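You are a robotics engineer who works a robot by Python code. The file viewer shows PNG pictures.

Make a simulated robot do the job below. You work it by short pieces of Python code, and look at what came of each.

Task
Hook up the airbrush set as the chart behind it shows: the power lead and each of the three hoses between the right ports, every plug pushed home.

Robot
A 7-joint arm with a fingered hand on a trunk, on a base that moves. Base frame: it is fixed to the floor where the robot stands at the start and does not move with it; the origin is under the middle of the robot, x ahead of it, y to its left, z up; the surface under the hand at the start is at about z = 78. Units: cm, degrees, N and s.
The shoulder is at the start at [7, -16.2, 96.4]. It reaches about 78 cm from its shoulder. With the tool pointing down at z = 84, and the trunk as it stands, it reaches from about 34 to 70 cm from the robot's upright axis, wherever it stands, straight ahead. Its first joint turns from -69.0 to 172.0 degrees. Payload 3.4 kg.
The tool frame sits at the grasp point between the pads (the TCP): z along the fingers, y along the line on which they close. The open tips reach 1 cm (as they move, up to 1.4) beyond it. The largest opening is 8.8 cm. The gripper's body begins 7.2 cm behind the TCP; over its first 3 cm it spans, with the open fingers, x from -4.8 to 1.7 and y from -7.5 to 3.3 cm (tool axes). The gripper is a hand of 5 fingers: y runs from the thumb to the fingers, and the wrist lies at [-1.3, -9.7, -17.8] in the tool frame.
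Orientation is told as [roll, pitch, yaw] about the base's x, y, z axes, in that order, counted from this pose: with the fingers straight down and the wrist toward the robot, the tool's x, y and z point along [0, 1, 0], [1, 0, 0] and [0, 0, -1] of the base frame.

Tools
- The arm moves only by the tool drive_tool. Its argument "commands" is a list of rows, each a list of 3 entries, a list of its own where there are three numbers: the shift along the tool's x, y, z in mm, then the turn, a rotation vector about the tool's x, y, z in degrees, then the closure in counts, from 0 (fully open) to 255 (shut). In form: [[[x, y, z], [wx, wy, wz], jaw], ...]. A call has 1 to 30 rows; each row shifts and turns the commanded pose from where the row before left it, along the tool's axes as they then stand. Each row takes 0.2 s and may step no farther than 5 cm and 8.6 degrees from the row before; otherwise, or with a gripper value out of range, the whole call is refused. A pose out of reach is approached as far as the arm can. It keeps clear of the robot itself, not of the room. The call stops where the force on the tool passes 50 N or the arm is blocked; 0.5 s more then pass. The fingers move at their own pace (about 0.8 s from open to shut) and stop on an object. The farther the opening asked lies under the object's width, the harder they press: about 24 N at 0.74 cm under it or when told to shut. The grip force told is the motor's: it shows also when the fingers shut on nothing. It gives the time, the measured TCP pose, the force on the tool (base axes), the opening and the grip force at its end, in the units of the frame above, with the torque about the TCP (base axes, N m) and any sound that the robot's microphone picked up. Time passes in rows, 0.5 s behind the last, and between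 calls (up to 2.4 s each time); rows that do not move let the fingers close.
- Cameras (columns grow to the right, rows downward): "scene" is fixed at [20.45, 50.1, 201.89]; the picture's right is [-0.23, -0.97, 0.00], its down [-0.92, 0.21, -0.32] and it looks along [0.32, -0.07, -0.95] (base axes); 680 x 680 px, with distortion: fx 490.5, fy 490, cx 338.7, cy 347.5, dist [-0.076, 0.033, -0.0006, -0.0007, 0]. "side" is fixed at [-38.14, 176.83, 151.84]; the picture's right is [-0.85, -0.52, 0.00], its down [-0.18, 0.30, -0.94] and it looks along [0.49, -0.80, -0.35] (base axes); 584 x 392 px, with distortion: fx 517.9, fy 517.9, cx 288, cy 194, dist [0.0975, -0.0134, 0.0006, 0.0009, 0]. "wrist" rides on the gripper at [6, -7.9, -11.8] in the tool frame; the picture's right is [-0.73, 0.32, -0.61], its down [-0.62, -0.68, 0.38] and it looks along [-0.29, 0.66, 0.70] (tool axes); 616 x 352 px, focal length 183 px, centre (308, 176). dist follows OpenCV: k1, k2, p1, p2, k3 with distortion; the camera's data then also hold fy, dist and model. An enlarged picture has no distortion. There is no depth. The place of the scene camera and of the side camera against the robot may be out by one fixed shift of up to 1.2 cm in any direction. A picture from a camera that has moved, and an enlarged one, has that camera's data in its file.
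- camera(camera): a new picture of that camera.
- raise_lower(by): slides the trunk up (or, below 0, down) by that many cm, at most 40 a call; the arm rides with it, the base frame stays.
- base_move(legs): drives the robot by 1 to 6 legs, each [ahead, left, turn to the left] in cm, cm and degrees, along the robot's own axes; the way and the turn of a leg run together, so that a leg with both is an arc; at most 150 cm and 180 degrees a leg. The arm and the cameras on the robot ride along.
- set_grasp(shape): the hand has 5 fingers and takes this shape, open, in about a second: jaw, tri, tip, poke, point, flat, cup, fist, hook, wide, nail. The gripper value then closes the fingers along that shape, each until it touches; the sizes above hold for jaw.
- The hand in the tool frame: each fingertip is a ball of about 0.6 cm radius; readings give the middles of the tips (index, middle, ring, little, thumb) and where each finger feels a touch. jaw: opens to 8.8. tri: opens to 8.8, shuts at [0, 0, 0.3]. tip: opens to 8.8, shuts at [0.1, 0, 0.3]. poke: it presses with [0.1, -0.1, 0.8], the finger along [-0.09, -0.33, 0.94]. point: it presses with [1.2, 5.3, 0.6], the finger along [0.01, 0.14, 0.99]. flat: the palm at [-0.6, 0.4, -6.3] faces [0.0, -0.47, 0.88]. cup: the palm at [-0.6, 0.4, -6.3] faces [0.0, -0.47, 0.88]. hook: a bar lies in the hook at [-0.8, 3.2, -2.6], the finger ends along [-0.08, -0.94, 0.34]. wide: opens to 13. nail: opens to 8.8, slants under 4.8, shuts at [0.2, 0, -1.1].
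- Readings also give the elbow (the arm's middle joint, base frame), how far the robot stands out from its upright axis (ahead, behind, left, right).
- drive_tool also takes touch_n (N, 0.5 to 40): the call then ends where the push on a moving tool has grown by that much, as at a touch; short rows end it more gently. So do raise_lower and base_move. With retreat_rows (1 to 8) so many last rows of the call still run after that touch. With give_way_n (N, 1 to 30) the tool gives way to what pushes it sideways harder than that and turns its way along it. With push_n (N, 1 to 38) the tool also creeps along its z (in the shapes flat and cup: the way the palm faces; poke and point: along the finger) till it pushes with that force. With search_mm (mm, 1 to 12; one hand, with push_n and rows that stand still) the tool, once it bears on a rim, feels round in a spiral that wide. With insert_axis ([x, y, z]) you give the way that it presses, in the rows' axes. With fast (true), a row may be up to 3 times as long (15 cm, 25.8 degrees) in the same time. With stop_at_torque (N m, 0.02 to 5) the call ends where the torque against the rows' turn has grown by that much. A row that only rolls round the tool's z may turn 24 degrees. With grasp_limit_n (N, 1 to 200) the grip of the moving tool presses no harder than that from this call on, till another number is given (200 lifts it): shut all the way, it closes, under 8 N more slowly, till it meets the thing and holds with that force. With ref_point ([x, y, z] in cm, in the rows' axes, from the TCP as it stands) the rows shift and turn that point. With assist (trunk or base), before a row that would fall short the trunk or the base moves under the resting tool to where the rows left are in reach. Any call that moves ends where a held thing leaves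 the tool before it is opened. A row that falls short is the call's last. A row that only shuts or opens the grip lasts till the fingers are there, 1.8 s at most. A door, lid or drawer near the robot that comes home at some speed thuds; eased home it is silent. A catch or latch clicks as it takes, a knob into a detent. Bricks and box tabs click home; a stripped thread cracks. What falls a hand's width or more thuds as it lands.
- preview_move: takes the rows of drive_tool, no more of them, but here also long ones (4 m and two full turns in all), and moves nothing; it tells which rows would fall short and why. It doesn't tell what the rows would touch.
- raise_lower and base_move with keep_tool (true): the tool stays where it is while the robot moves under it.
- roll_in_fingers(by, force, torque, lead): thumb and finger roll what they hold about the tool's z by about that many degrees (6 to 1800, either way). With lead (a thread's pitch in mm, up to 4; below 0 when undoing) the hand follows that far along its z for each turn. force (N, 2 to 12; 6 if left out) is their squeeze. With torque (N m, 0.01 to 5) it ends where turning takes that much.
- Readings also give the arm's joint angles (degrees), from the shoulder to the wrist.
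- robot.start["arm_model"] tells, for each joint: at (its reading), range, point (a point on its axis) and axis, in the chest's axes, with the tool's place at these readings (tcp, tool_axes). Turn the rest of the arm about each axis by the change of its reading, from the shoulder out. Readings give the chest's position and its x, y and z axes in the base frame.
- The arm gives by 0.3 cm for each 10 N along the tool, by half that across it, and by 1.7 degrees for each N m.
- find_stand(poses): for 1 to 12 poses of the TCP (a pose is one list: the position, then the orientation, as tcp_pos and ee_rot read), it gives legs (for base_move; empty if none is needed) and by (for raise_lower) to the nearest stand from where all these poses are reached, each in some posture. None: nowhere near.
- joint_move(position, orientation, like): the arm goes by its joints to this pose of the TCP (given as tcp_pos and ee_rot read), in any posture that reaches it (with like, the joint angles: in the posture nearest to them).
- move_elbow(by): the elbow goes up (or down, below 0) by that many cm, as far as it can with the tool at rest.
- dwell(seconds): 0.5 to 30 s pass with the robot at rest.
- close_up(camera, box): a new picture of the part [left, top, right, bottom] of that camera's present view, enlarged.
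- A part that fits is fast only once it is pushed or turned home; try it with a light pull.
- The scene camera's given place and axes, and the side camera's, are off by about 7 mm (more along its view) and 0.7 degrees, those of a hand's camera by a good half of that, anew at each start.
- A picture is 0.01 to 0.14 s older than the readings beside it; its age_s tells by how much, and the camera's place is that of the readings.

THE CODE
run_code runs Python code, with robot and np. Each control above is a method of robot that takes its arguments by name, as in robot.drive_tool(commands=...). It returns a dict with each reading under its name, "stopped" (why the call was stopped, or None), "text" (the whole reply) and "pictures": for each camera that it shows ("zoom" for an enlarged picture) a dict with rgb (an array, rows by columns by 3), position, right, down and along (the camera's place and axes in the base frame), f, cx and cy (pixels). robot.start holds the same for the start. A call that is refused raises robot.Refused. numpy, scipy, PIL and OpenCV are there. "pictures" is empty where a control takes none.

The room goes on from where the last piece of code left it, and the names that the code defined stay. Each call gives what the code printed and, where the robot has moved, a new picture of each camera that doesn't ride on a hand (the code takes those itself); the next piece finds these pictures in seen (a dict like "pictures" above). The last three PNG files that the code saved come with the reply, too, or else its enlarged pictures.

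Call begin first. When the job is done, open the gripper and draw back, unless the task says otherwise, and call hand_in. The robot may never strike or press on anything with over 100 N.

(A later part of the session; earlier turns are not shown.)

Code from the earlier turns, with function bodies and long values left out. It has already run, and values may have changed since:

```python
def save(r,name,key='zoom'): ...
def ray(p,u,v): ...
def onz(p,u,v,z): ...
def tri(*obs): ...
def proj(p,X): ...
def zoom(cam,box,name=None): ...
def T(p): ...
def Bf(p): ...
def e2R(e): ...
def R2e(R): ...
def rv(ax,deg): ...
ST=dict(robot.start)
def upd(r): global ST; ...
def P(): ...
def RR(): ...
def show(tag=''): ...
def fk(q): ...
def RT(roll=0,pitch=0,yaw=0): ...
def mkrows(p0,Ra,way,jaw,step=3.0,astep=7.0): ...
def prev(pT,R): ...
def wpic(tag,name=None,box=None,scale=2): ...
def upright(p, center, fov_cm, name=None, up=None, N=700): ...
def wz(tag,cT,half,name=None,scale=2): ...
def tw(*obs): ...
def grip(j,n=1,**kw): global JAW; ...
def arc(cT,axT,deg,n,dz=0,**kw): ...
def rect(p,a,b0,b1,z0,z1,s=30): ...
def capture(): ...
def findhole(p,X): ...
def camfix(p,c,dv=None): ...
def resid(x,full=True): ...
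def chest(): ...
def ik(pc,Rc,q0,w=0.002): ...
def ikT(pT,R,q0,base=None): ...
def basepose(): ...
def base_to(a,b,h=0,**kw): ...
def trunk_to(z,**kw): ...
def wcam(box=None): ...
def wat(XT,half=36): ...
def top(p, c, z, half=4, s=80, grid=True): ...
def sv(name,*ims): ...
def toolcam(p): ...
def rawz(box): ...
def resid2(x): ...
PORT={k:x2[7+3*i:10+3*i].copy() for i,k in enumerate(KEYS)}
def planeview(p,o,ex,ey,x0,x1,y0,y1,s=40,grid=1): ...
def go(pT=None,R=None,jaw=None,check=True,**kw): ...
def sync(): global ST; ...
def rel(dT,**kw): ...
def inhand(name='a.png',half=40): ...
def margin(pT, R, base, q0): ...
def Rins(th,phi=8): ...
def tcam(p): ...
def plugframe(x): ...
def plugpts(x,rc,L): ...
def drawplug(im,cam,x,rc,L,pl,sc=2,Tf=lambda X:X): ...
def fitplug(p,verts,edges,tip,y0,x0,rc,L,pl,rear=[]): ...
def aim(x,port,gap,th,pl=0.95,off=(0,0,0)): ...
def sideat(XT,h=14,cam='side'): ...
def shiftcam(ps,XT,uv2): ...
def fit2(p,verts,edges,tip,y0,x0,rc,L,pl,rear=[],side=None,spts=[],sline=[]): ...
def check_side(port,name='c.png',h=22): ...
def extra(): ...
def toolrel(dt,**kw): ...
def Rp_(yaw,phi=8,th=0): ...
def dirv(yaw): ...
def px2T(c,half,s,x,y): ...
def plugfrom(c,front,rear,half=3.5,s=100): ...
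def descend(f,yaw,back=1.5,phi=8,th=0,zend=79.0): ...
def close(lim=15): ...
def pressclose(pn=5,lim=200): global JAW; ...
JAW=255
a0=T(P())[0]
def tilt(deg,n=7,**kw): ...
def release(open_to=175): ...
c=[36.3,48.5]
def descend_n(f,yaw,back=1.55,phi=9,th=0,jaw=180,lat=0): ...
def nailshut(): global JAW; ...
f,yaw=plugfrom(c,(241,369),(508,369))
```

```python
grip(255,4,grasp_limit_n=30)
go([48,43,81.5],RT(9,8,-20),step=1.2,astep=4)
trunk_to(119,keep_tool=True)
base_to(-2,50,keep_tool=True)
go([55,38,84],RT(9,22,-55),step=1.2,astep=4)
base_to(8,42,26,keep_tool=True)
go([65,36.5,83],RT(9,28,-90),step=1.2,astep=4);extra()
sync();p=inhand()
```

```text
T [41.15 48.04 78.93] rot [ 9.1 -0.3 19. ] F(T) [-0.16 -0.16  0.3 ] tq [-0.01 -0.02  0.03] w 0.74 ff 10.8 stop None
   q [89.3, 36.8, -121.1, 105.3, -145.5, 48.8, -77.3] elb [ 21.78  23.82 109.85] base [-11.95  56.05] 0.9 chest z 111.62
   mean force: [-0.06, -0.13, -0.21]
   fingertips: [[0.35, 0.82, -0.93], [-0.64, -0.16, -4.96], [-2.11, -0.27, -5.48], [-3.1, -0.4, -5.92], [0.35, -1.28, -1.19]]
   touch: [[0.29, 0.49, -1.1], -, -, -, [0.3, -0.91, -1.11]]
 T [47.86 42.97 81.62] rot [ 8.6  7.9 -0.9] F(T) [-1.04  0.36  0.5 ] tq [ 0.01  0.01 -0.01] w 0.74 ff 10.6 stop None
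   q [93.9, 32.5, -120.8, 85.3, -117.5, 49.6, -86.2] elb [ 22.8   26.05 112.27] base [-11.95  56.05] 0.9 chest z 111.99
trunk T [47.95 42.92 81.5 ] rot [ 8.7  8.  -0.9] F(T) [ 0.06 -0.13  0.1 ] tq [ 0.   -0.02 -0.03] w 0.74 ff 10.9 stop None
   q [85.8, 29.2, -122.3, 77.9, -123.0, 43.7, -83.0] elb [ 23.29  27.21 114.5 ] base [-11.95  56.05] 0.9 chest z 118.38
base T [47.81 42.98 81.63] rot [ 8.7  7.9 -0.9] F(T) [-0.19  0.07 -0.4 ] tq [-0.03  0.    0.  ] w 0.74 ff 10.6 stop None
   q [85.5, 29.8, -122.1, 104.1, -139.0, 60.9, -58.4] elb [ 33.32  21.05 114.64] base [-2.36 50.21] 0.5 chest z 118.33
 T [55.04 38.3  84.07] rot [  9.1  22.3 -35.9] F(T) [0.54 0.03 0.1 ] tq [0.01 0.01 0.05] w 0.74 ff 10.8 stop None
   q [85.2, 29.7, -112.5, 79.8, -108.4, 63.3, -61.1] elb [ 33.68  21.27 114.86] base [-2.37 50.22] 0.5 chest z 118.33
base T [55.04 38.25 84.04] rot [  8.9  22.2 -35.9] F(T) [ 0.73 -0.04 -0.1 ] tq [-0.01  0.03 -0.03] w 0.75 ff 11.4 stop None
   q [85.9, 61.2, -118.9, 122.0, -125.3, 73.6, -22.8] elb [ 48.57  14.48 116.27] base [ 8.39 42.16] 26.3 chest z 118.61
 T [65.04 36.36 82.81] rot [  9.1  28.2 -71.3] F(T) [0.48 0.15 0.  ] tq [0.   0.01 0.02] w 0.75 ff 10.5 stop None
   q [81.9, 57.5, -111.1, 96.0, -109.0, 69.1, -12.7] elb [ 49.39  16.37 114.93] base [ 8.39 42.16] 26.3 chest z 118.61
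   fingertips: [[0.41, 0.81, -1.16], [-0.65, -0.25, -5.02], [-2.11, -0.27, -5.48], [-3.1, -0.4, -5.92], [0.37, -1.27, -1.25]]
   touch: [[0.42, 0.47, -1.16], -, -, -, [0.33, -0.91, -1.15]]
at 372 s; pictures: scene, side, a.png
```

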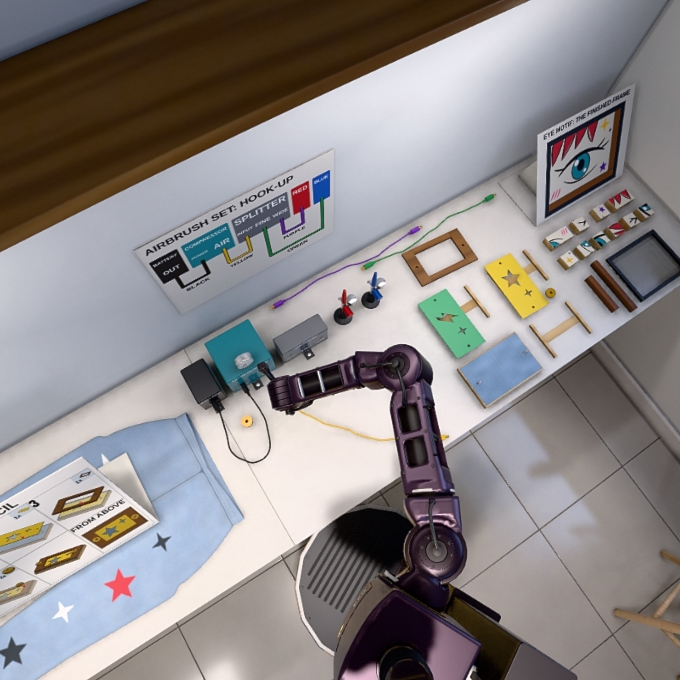

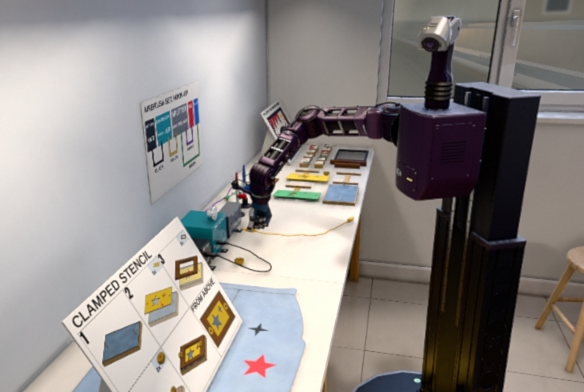

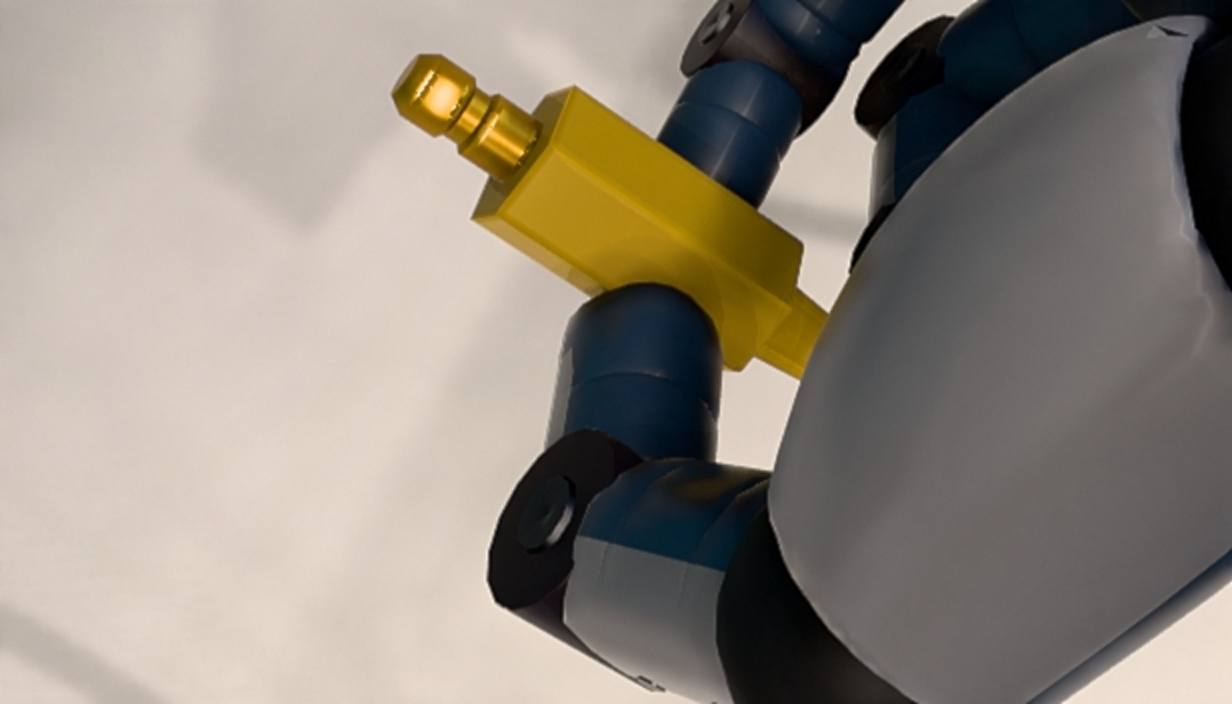

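```python
obs=dict(verts=[(548,96),(576,85),(553,152),(494,218),(470,217),(490,176)],edges=[(755,207),(585,294)],tip=(404,78),rear=[(805,246),(790,307),(740,372)])
HP=dict(rc=0.74,L=2.6,pl=1.2)
XP=fit2(p,y0=-0.2,x0=[1.9,-0.1,-1,0,8],**HP,**obs)
PORT['AIR']=np.array([73.9,37.07,82.5])
pT,R=aim(XP,'AIR',2.0,28,pl=1.2);print(pT)
go(pT,R,step=1,astep=3,touch_n=4);sync();extra()
p=inhand();ps=check_side('AIR')
```

```text
fit [ 2.08 -0.24 -1.01 -2.35  4.06 12.28] cost 17.9 tip(T) [68.15 35.89 84.17] dir [ 1.   -0.01  0.1 ]
[68.69 37.48 81.41]
 T [68.76 37.61 81.41] rot [  2.9  27.9 -73.6] F(T) [ 0.22 -0.6  -0.3 ] tq [-0.02  0.02 -0.02] w 0.75 ff 10.1 stop None
   q [79.6, 49.3, -108.6, 77.1, -98.4, 69.4, -27.3] elb [ 50.84  20.72 114.18] base [ 8.39 42.16] 26.3 chest z 118.61
   fingertips: [[0.41, 0.81, -1.16], [-0.65, -0.25, -5.02], [-2.11, -0.27, -5.48], [-3.1, -0.4, -5.92], [0.37, -1.27, -1.25]]
   touch: [[0.44, 0.48, -1.06], -, -, -, [0.45, -0.91, -1.03]]
at 374 s; pictures: scene, side, b.png, a.png, c.png
```

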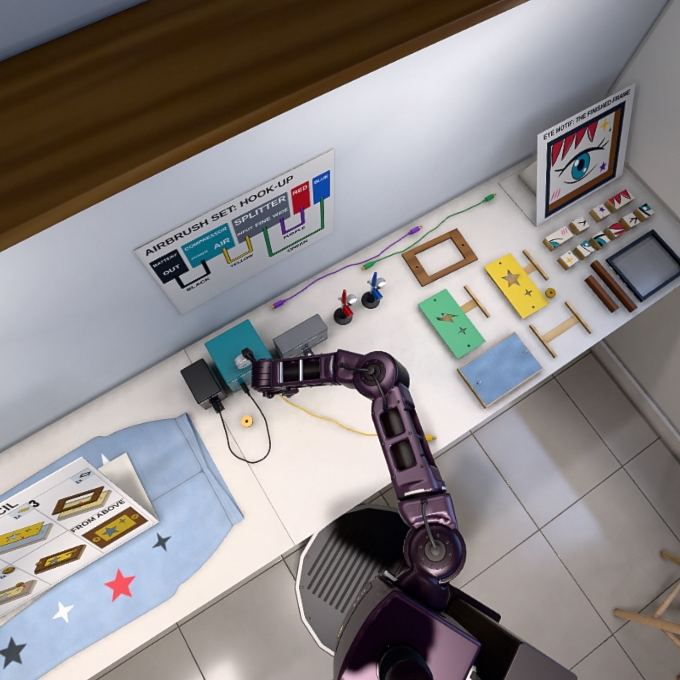

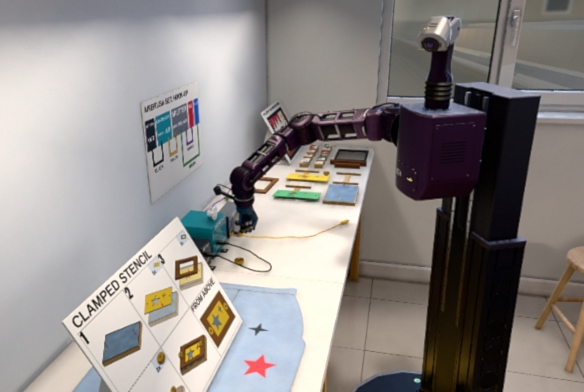

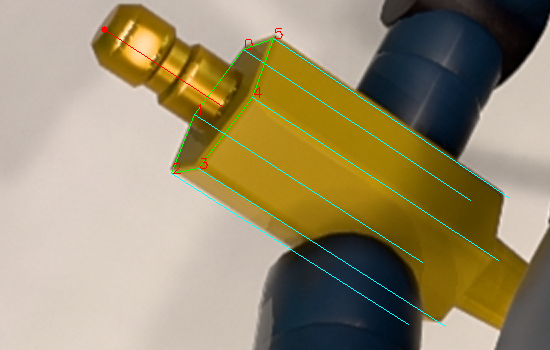

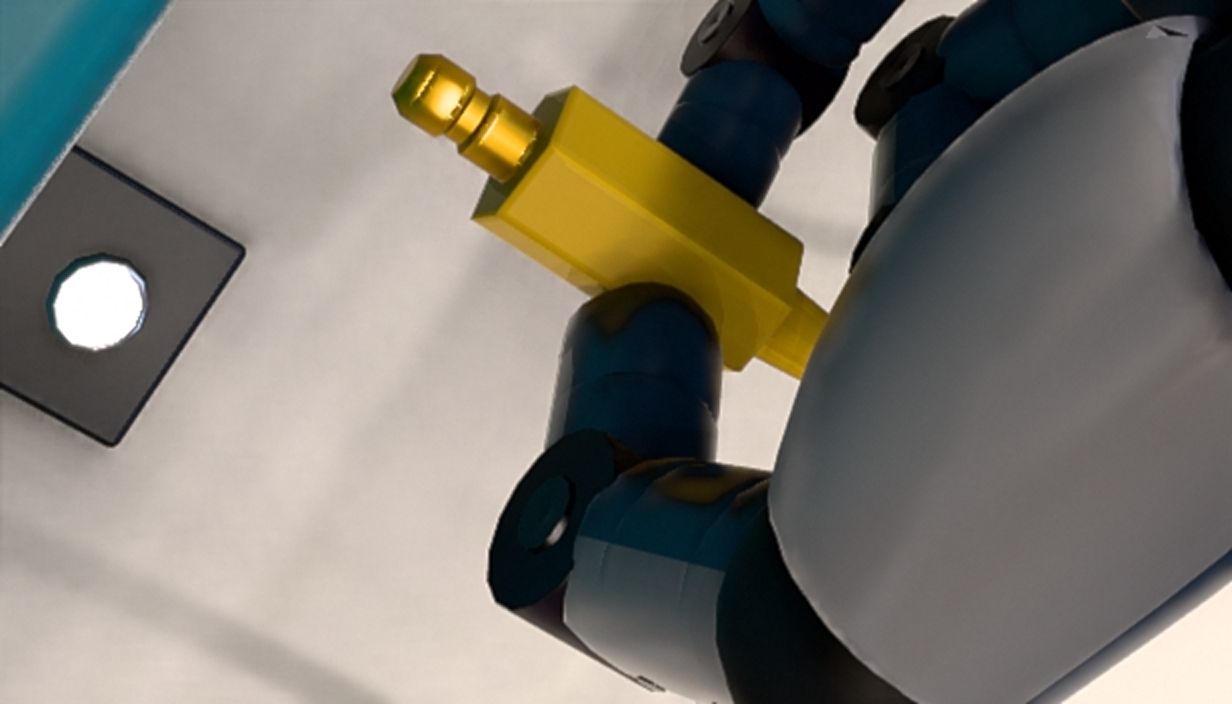

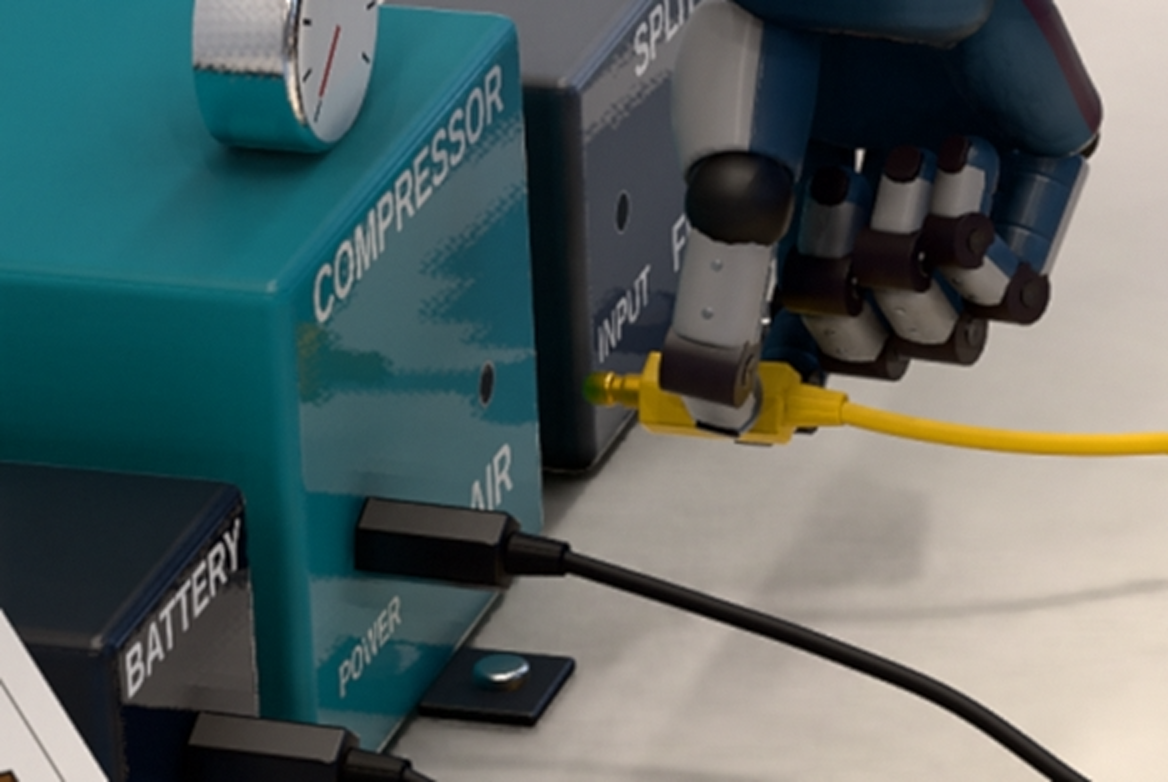

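```python
XP=fit2(p,y0=-0.2,x0=XP,side=shiftcam(ps,PORT['AIR'],(487,384)),sline=[(590,387),(843,409)],**HP,**obs)
def approach(port,th=28,adv=1.5):
    global a0,p,ps
    pT,R=aim(XP,port,0.5,th,pl=1.2);print(pT)
    go(pT,R,step=0.4,astep=2,touch_n=4);sync();a0=T(P())[0];print('at',T(P())-pT)
    check_side(port,'b.png')
    d=pT-T(P());d[0]=0
    rel(d*0.5+[0.2,0,0],step=0.1,touch_n=5)
    rel([adv-0.2,0,0],step=0.1,touch_n=5,hold=2);extra();print('adv',T(P())[0]-a0)
    p=inhand();ps=check_side(port)
approach('AIR')
```

```text
side shift cm [-0.01 -0.06]
fit [ 2.11 -0.3  -1.11 -2.17  4.42 12.21] cost 18.6 tip(T) [72.   37.16 82.68] dir [ 1.    0.   -0.01]
[70.17 37.47 81.27]
 T [70.07 37.41 81.32] rot [  3.1  28.3 -73.5] F(T) [-0.38 -0.5  -0.6 ] tq [-0.01  0.01  0.04] w 0.75 ff 10.9 stop None
   q [78.9, 48.0, -107.8, 72.4, -97.2, 68.7, -30.8] elb [ 51.01  21.03 113.32] base [ 8.39 42.16] 26.3 chest z 118.61
at [ 0.04 -0.06  0.02]
 T [70.25 37.51 81.32] rot [  3.1  28.3 -73.5] F(T) [-0.42 -0.6  -0.5 ] tq [ 0.03  0.02 -0.01] w 0.75 ff 10.9 stop None
   q [78.9, 47.7, -107.8, 71.9, -97.0, 68.8, -31.1] elb [ 51.1   21.56 113.32] base [ 8.39 42.16] 26.3 chest z 118.61
 T [71.28 37.5  81.28] rot [  3.1  28.2 -73.4] F(T) [-0.21  0.92  1.9 ] tq [-0.02 -0.02  0.04] w 0.62 ff 24.4 stop stopped in row 13: the force on the tool changed by as much as was asked; the commanded pose now lies on the row's line, as far along as the tool got
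   q [78.5, 46.4, -107.2, 68.2, -96.1, 68.7, -33.7] elb [ 51.56  22.16 112.96] base [ 8.41 42.17] 26.3 chest z 118.7
   fingertips: [[0.41, 0.68, -1.14], [-0.65, -0.25, -5.02], [-2.11, -0.27, -5.48], [-3.1, -0.4, -5.92], [0.22, -1.08, -1.19]]
   touch: [[0.32, 0.34, -1.21], -, -, -, [0.32, -0.88, -1.22]]
   stopped in row 13: the force on the tool changed by as much as was asked; the commanded pose now lies on the row's line, as far along as the tool got
adv 1.070150485225568
at 379 s; pictures: scene, side, b.png, a.png, c.png
```

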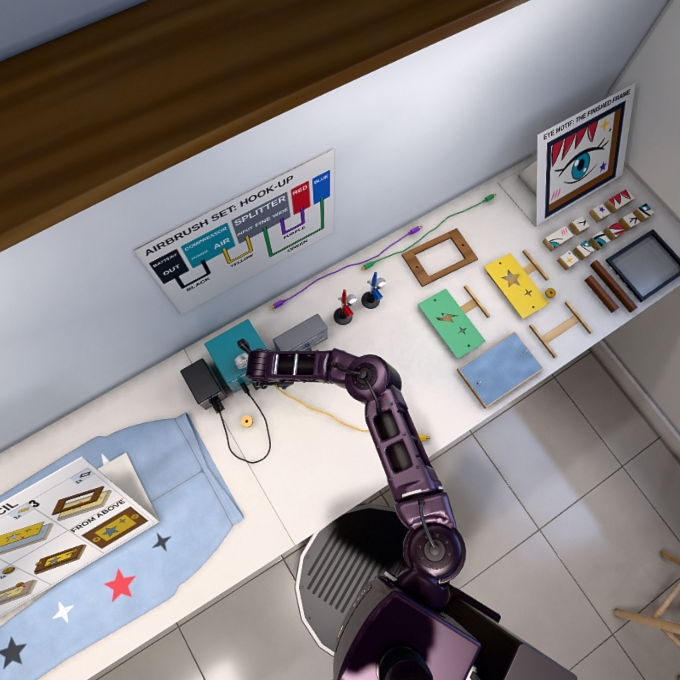

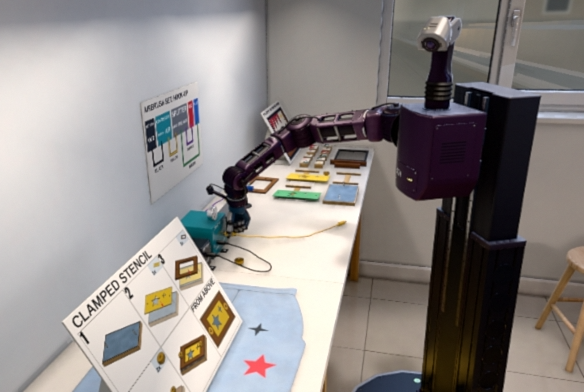

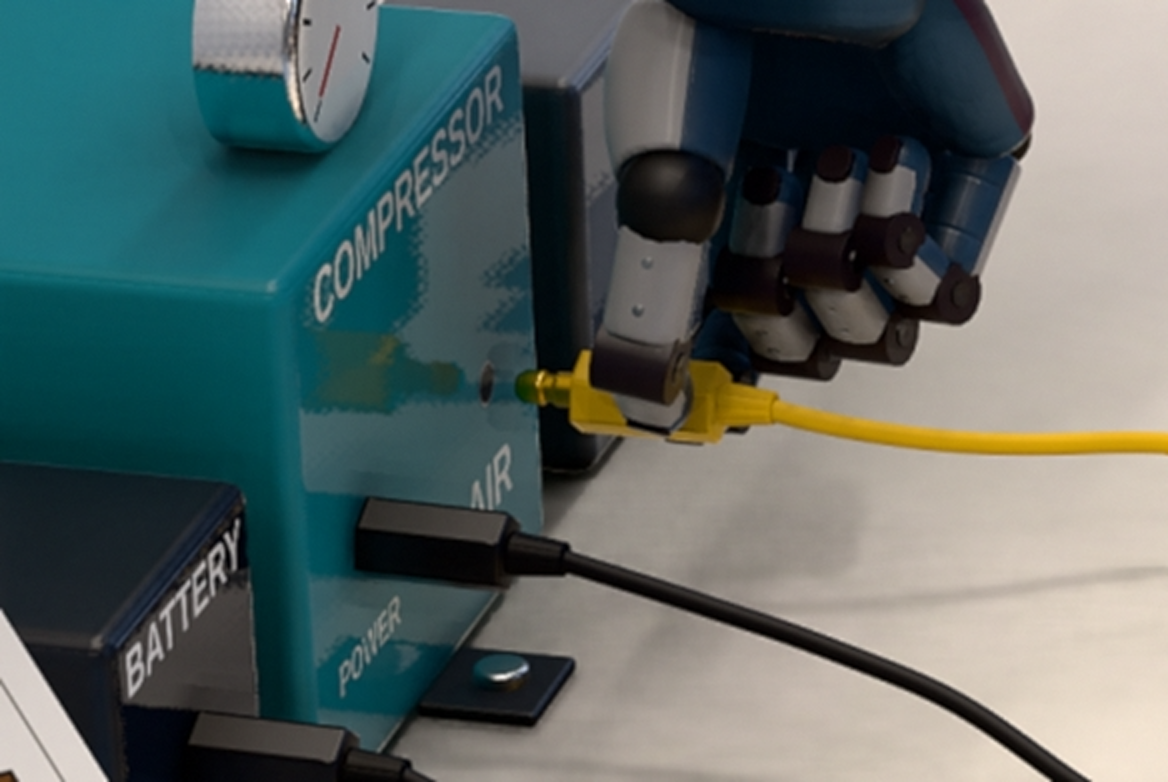

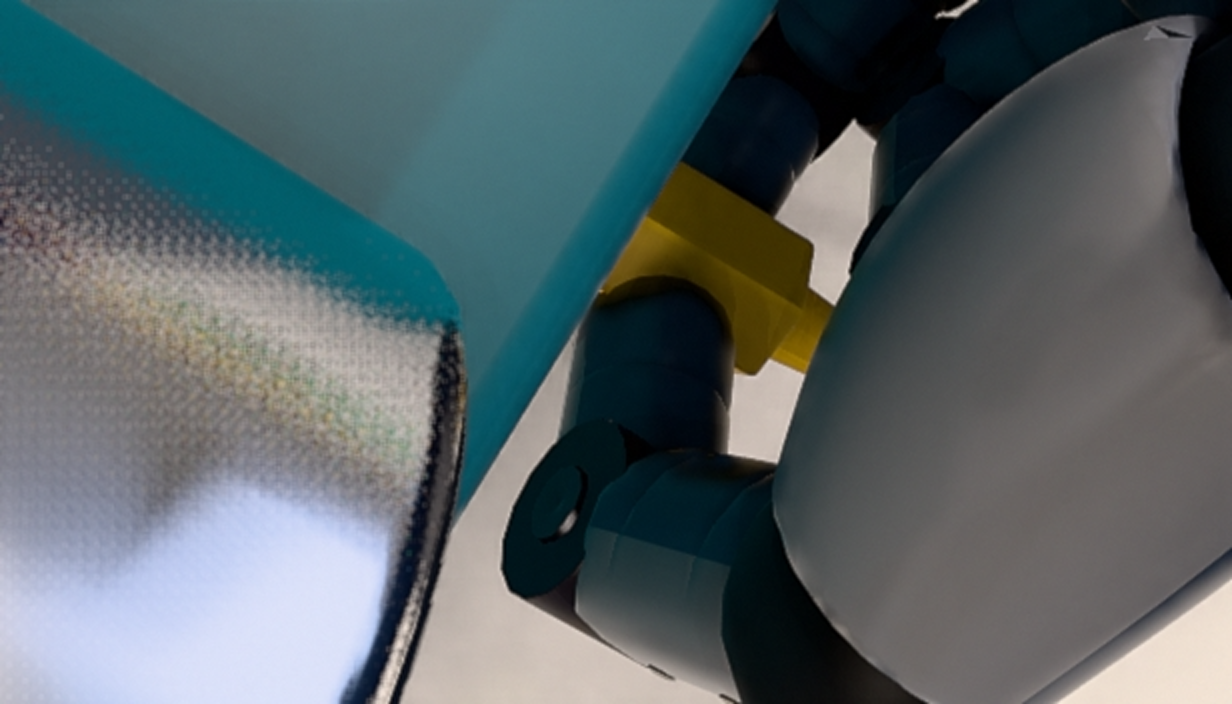

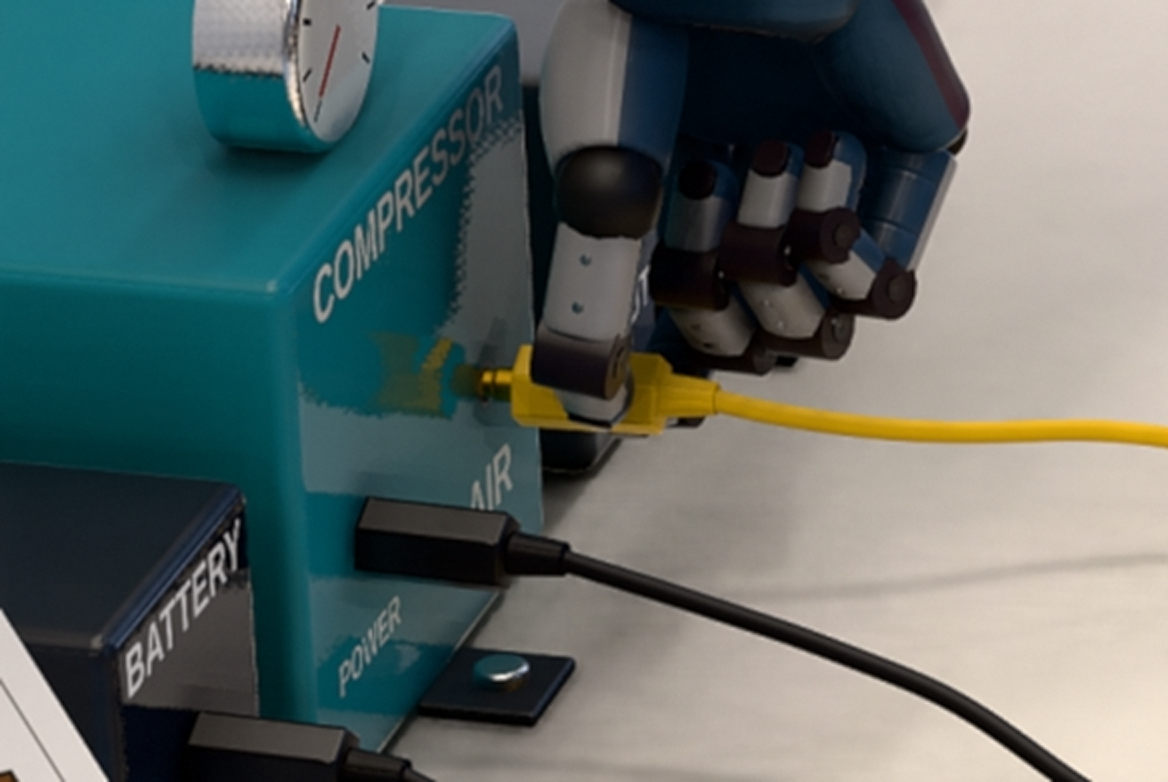

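```python
tilt(4,n=4,touch_n=8,grasp_limit_n=20)
rel([1.2,0,0],step=0.1,touch_n=15,hold=3);extra();print('adv',T(P())[0]-a0)
ps=check_side('AIR')
```

```text
T [71.38 37.4  81.33] rot [  7.3  28.1 -73.2] F(T) [0.14 1.64 0.2 ] tq [0.02 0.   0.07] w 0.59 ff 20.4 stop None
   q [78.8, 47.7, -108.1, 72.3, -100.5, 66.9, -26.9] elb [ 51.1   21.57 113.46] base [ 8.39 42.16] 26.3 chest z 118.7
   mean force: [-0.77, 1.68, -0.53]
   fingertips: [[0.41, 0.68, -1.14], [-0.65, -0.25, -5.02], [-2.11, -0.27, -5.48], [-3.1, -0.4, -5.92], [0.22, -1.08, -1.19]]
   touch: [[0.31, 0.4, -1.11], -, -, -, [0.29, -0.91, -1.2]]
 T [71.71 37.49 81.21] rot [  7.2  27.9 -73.3] F(T) [-7.04  1.37  2.2 ] tq [-0.   -0.1  -0.03] w 0.57 ff 20.1 stop stopped in row 14: the force on the tool changed by as much as was asked; the commanded pose now lies on the row's line, as far along as the tool got
   q [78.3, 46.8, -107.8, 70.0, -99.8, 66.9, -28.4] elb [ 51.19  21.9  113.12] base [ 8.41 42.17] 26.3 chest z 118.67
   fingertips: [[0.29, 0.72, -1.02], [-0.65, -0.25, -5.02], [-2.11, -0.27, -5.48], [-3.1, -0.4, -5.92], [0.17, -1.13, -1.4]]
   touch: [[0.33, 0.42, -1.18], -, -, -, [0.07, -0.9, -1.17]]
   stopped in row 14: the force on the tool changed by as much as was asked; the commanded pose now lies on the row's line, as far along as the tool got
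adv 1.5001369613007256
at 384 s; pictures: scene, side, c.png
```

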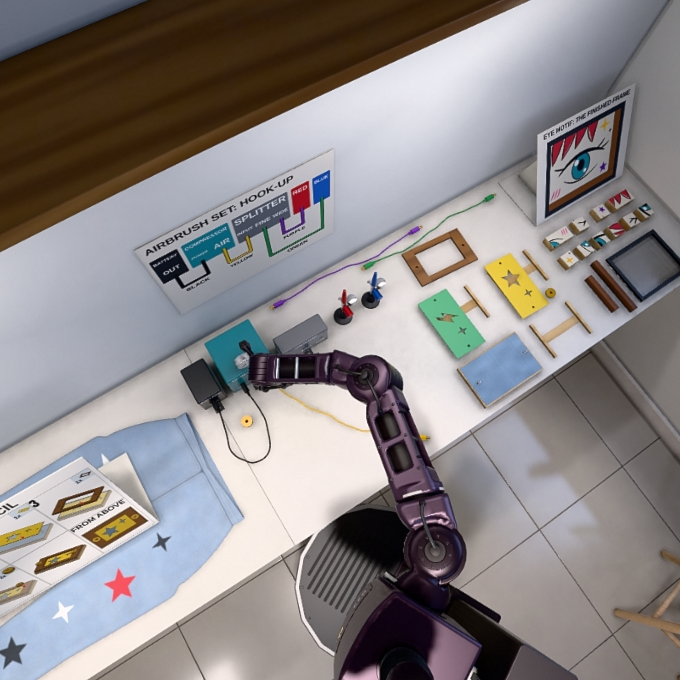

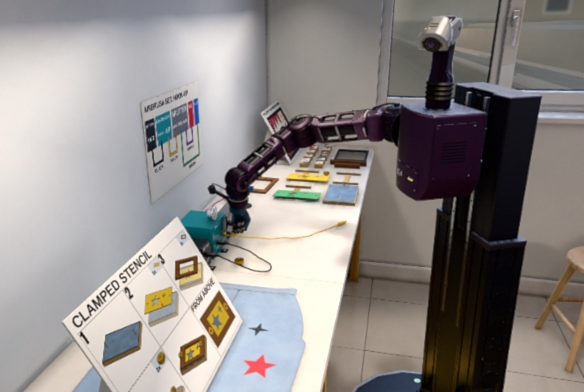

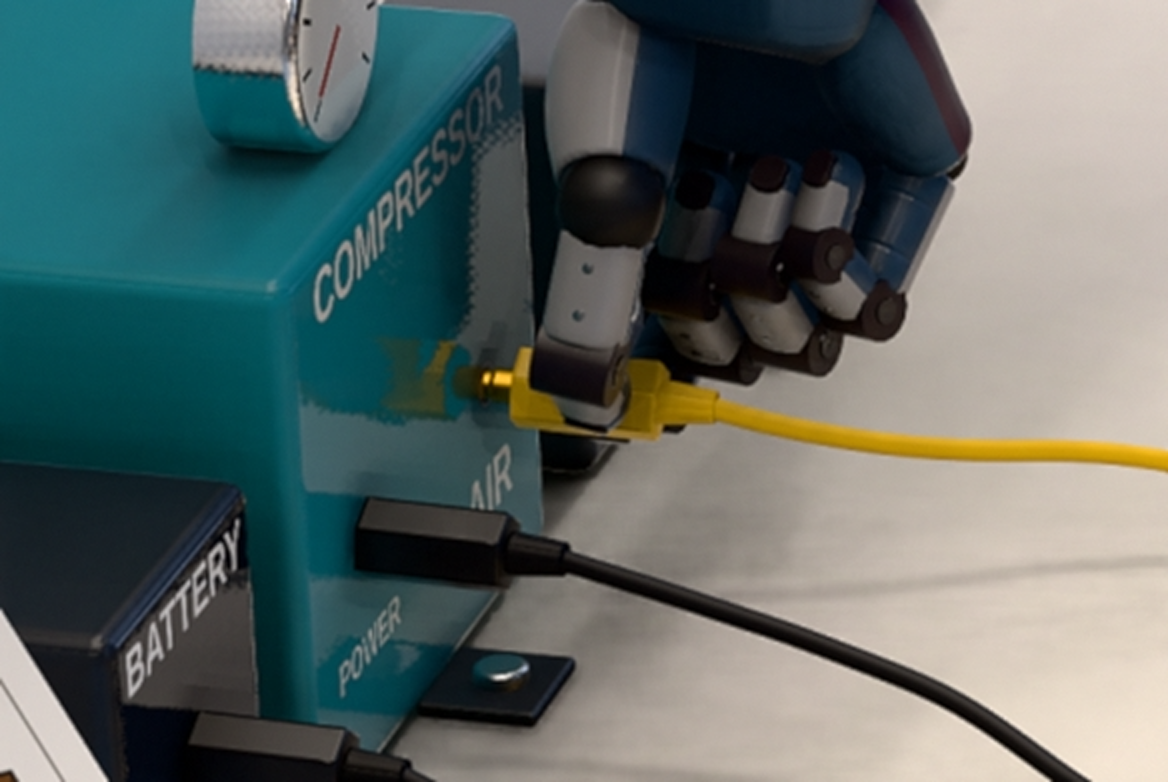

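```python
p=inhand()
sv('b.png',top(p,[71.5,37.07],82.5,half=3,s=110))
```

```text
at 384 s; pictures: a.png, b.png
```

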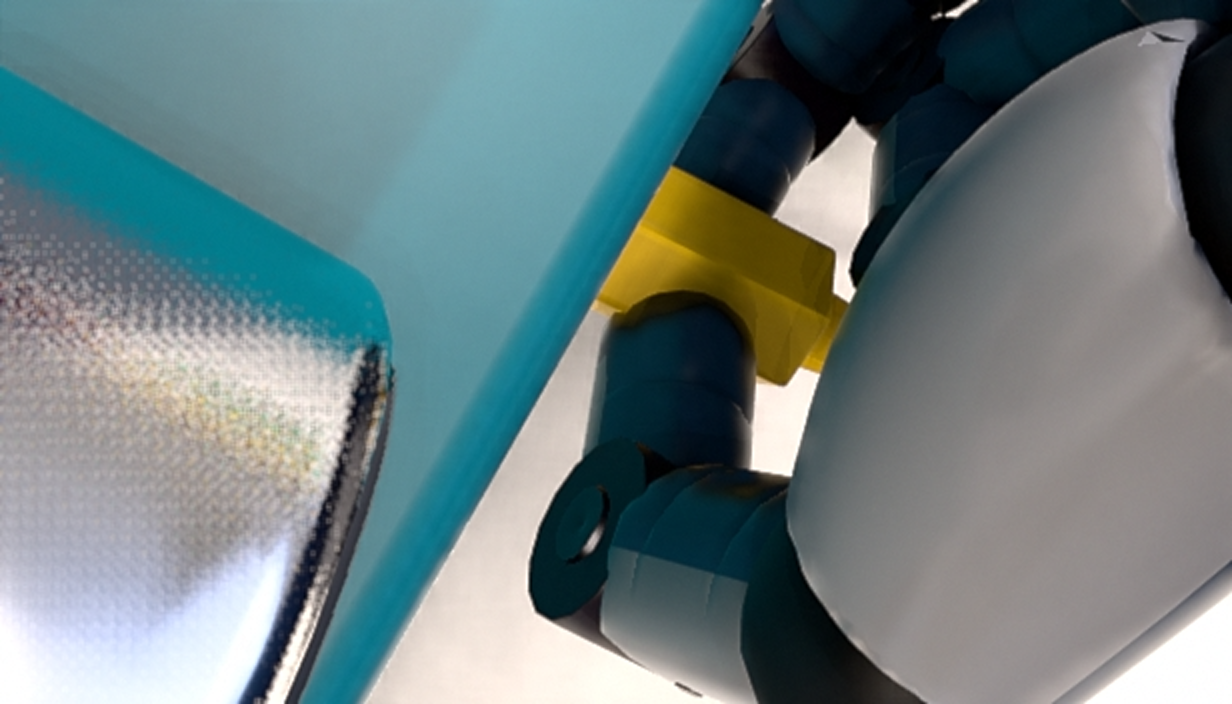

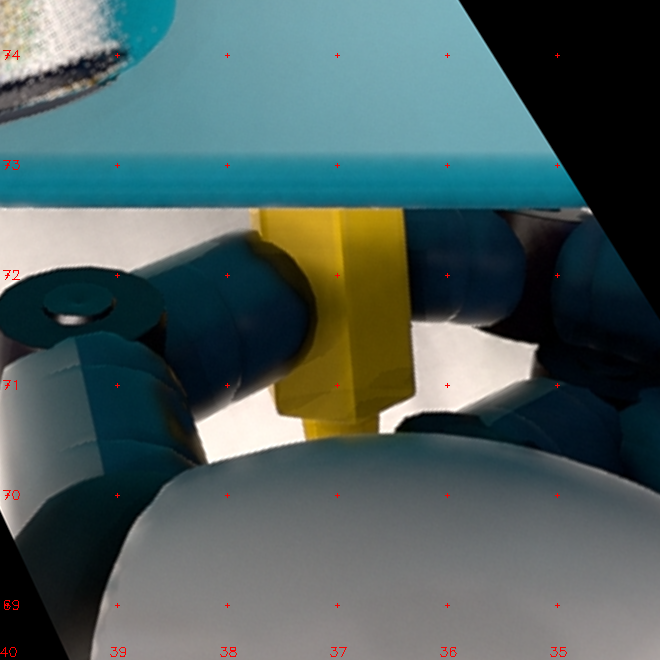

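```python
rel([-0.2,0.17,0.03],step=0.1,hold=3);extra()
p=inhand();im0=top(p,[71.5,37.07],82.5,half=3,s=100)
rel([1.2,0,0],step=0.1,touch_n=15,hold=3);extra();print('adv',T(P())[0]-a0)
p=inhand();sv('b.png',im0,top(p,[71.5,37.07],82.5,half=3,s=100))
ps=check_side('AIR')
```

```text
T [71.59 37.58 81.14] rot [  7.2  27.9 -73.3] F(T) [-5.18  0.94  1.3 ] tq [-0.01 -0.04  0.02] w 0.56 ff 19.9 stop None
   q [78.4, 46.9, -107.8, 70.6, -100.0, 67.1, -28.1] elb [ 51.16  22.01 112.98] base [ 8.39 42.16] 26.3 chest z 118.77
   mean force: [-4.85, -0.94, 0.78]
   fingertips: [[0.29, 0.72, -1.02], [-0.65, -0.25, -5.02], [-2.11, -0.27, -5.48], [-3.1, -0.4, -5.92], [0.17, -1.22, -1.16]]
   touch: [[0.29, 0.34, -1.1], -, -, -, [0.24, -0.87, -1.17]]
 T [72.4  37.56 81.2 ] rot [  7.2  27.8 -73.5] F(T) [-14.39   0.3    1.8 ] tq [-0.04 -0.12 -0.1 ] w 0.59 ff 19.7 stop None
   q [77.9, 45.3, -107.3, 66.5, -98.7, 67.0, -30.7] elb [ 51.25  22.68 112.82] base [ 8.39 42.16] 26.3 chest z 118.76
   mean force: [-14.0, -3.35, 1.82]
   fingertips: [[0.29, 0.72, -1.02], [-0.65, -0.25, -5.02], [-2.11, -0.27, -5.48], [-3.1, -0.4, -5.92], [-0.03, -1.11, -1.3]]
   touch: [[0.22, 0.41, -1.1], -, -, -, [-0.17, -0.87, -1.2]]
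adv 2.1934841102654303
at 389 s; pictures: scene, side, a.png, b.png, c.png
```

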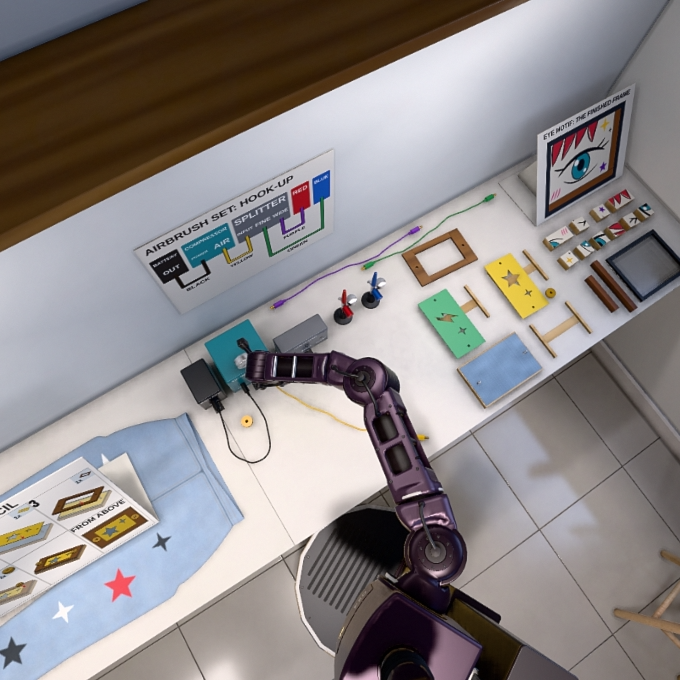

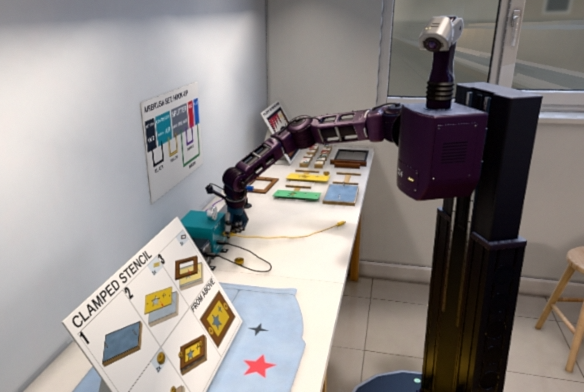

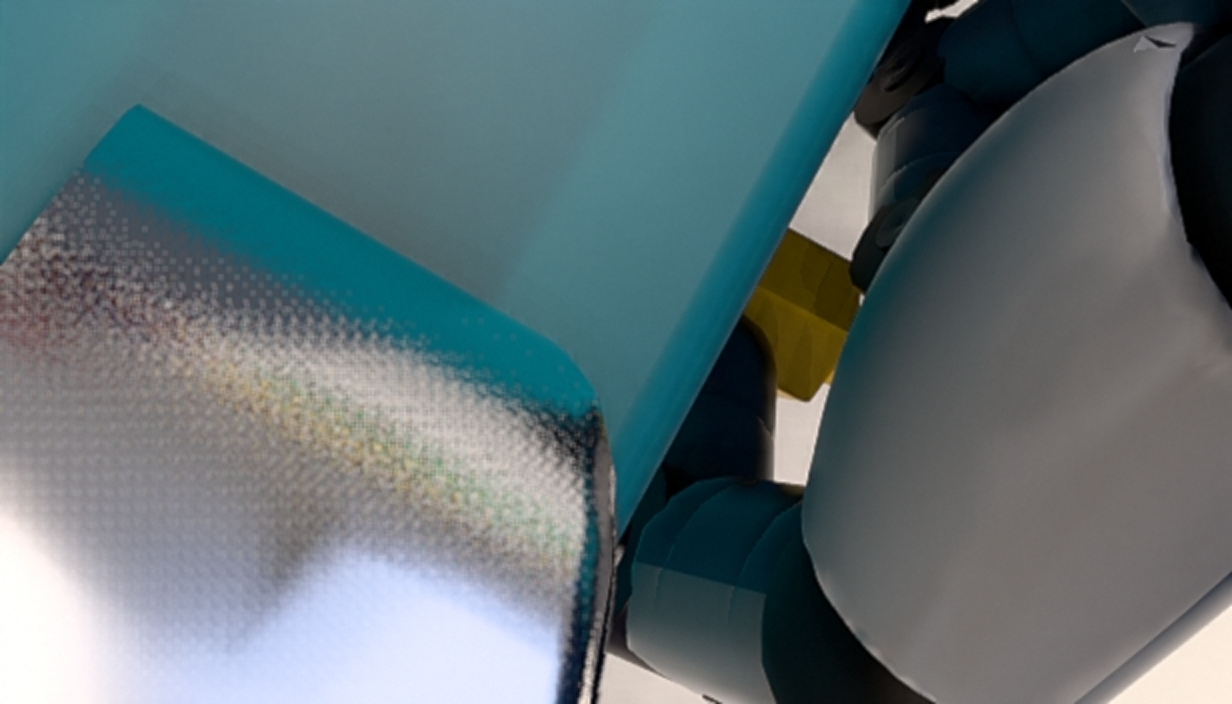

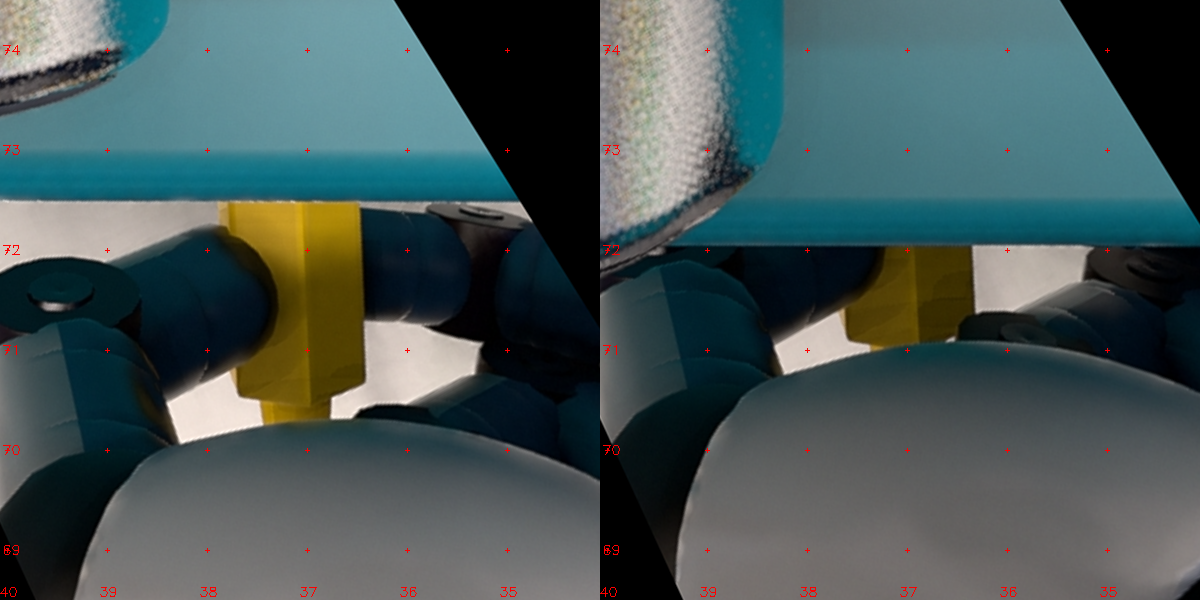

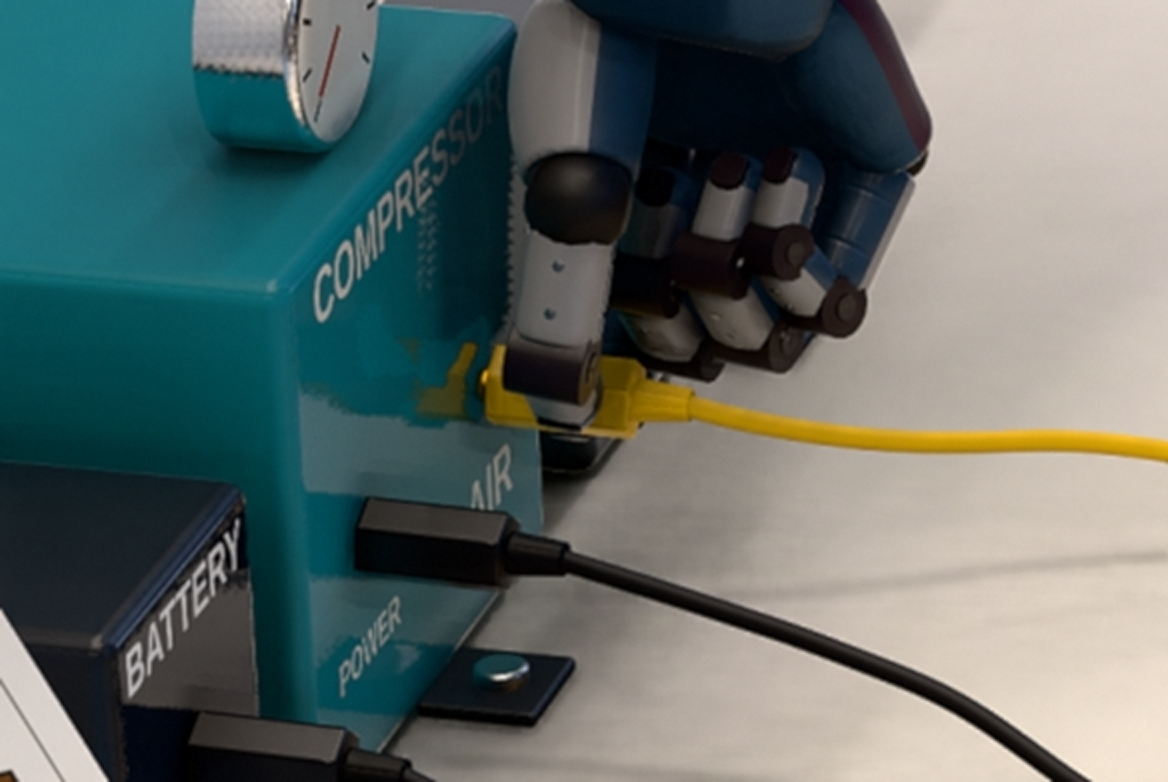

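```python
rel([0.55,0,0],step=0.08,touch_n=10,hold=3,grasp_limit_n=24);extra();print('adv',T(P())[0]-a0)
p=inhand();ps=check_side('AIR')
```

```text
T [72.67 37.43 81.28] rot [  7.2  27.8 -73.5] F(T) [-18.67   1.67   1.1 ] tq [-0.05 -0.21 -0.14] w 0.56 ff 23.7 stop None
   q [77.7, 44.7, -107.0, 64.7, -98.2, 67.0, -31.9] elb [ 51.31  23.01 112.48] base [ 8.39 42.16] 26.3 chest z 118.67
   mean force: [-18.29, -3.72, 1.44]
   fingertips: [[0.26, 0.7, -1.05], [-0.65, -0.25, -5.02], [-2.11, -0.27, -5.48], [-3.1, -0.4, -5.92], [-0.27, -1.03, -1.31]]
   touch: [[0.31, 0.35, -1.11], -, -, -, [-0.16, -0.82, -1.31]]
   heard: snap
adv 2.4546617710109615
at 391 s; pictures: scene, side, a.png, c.png
```

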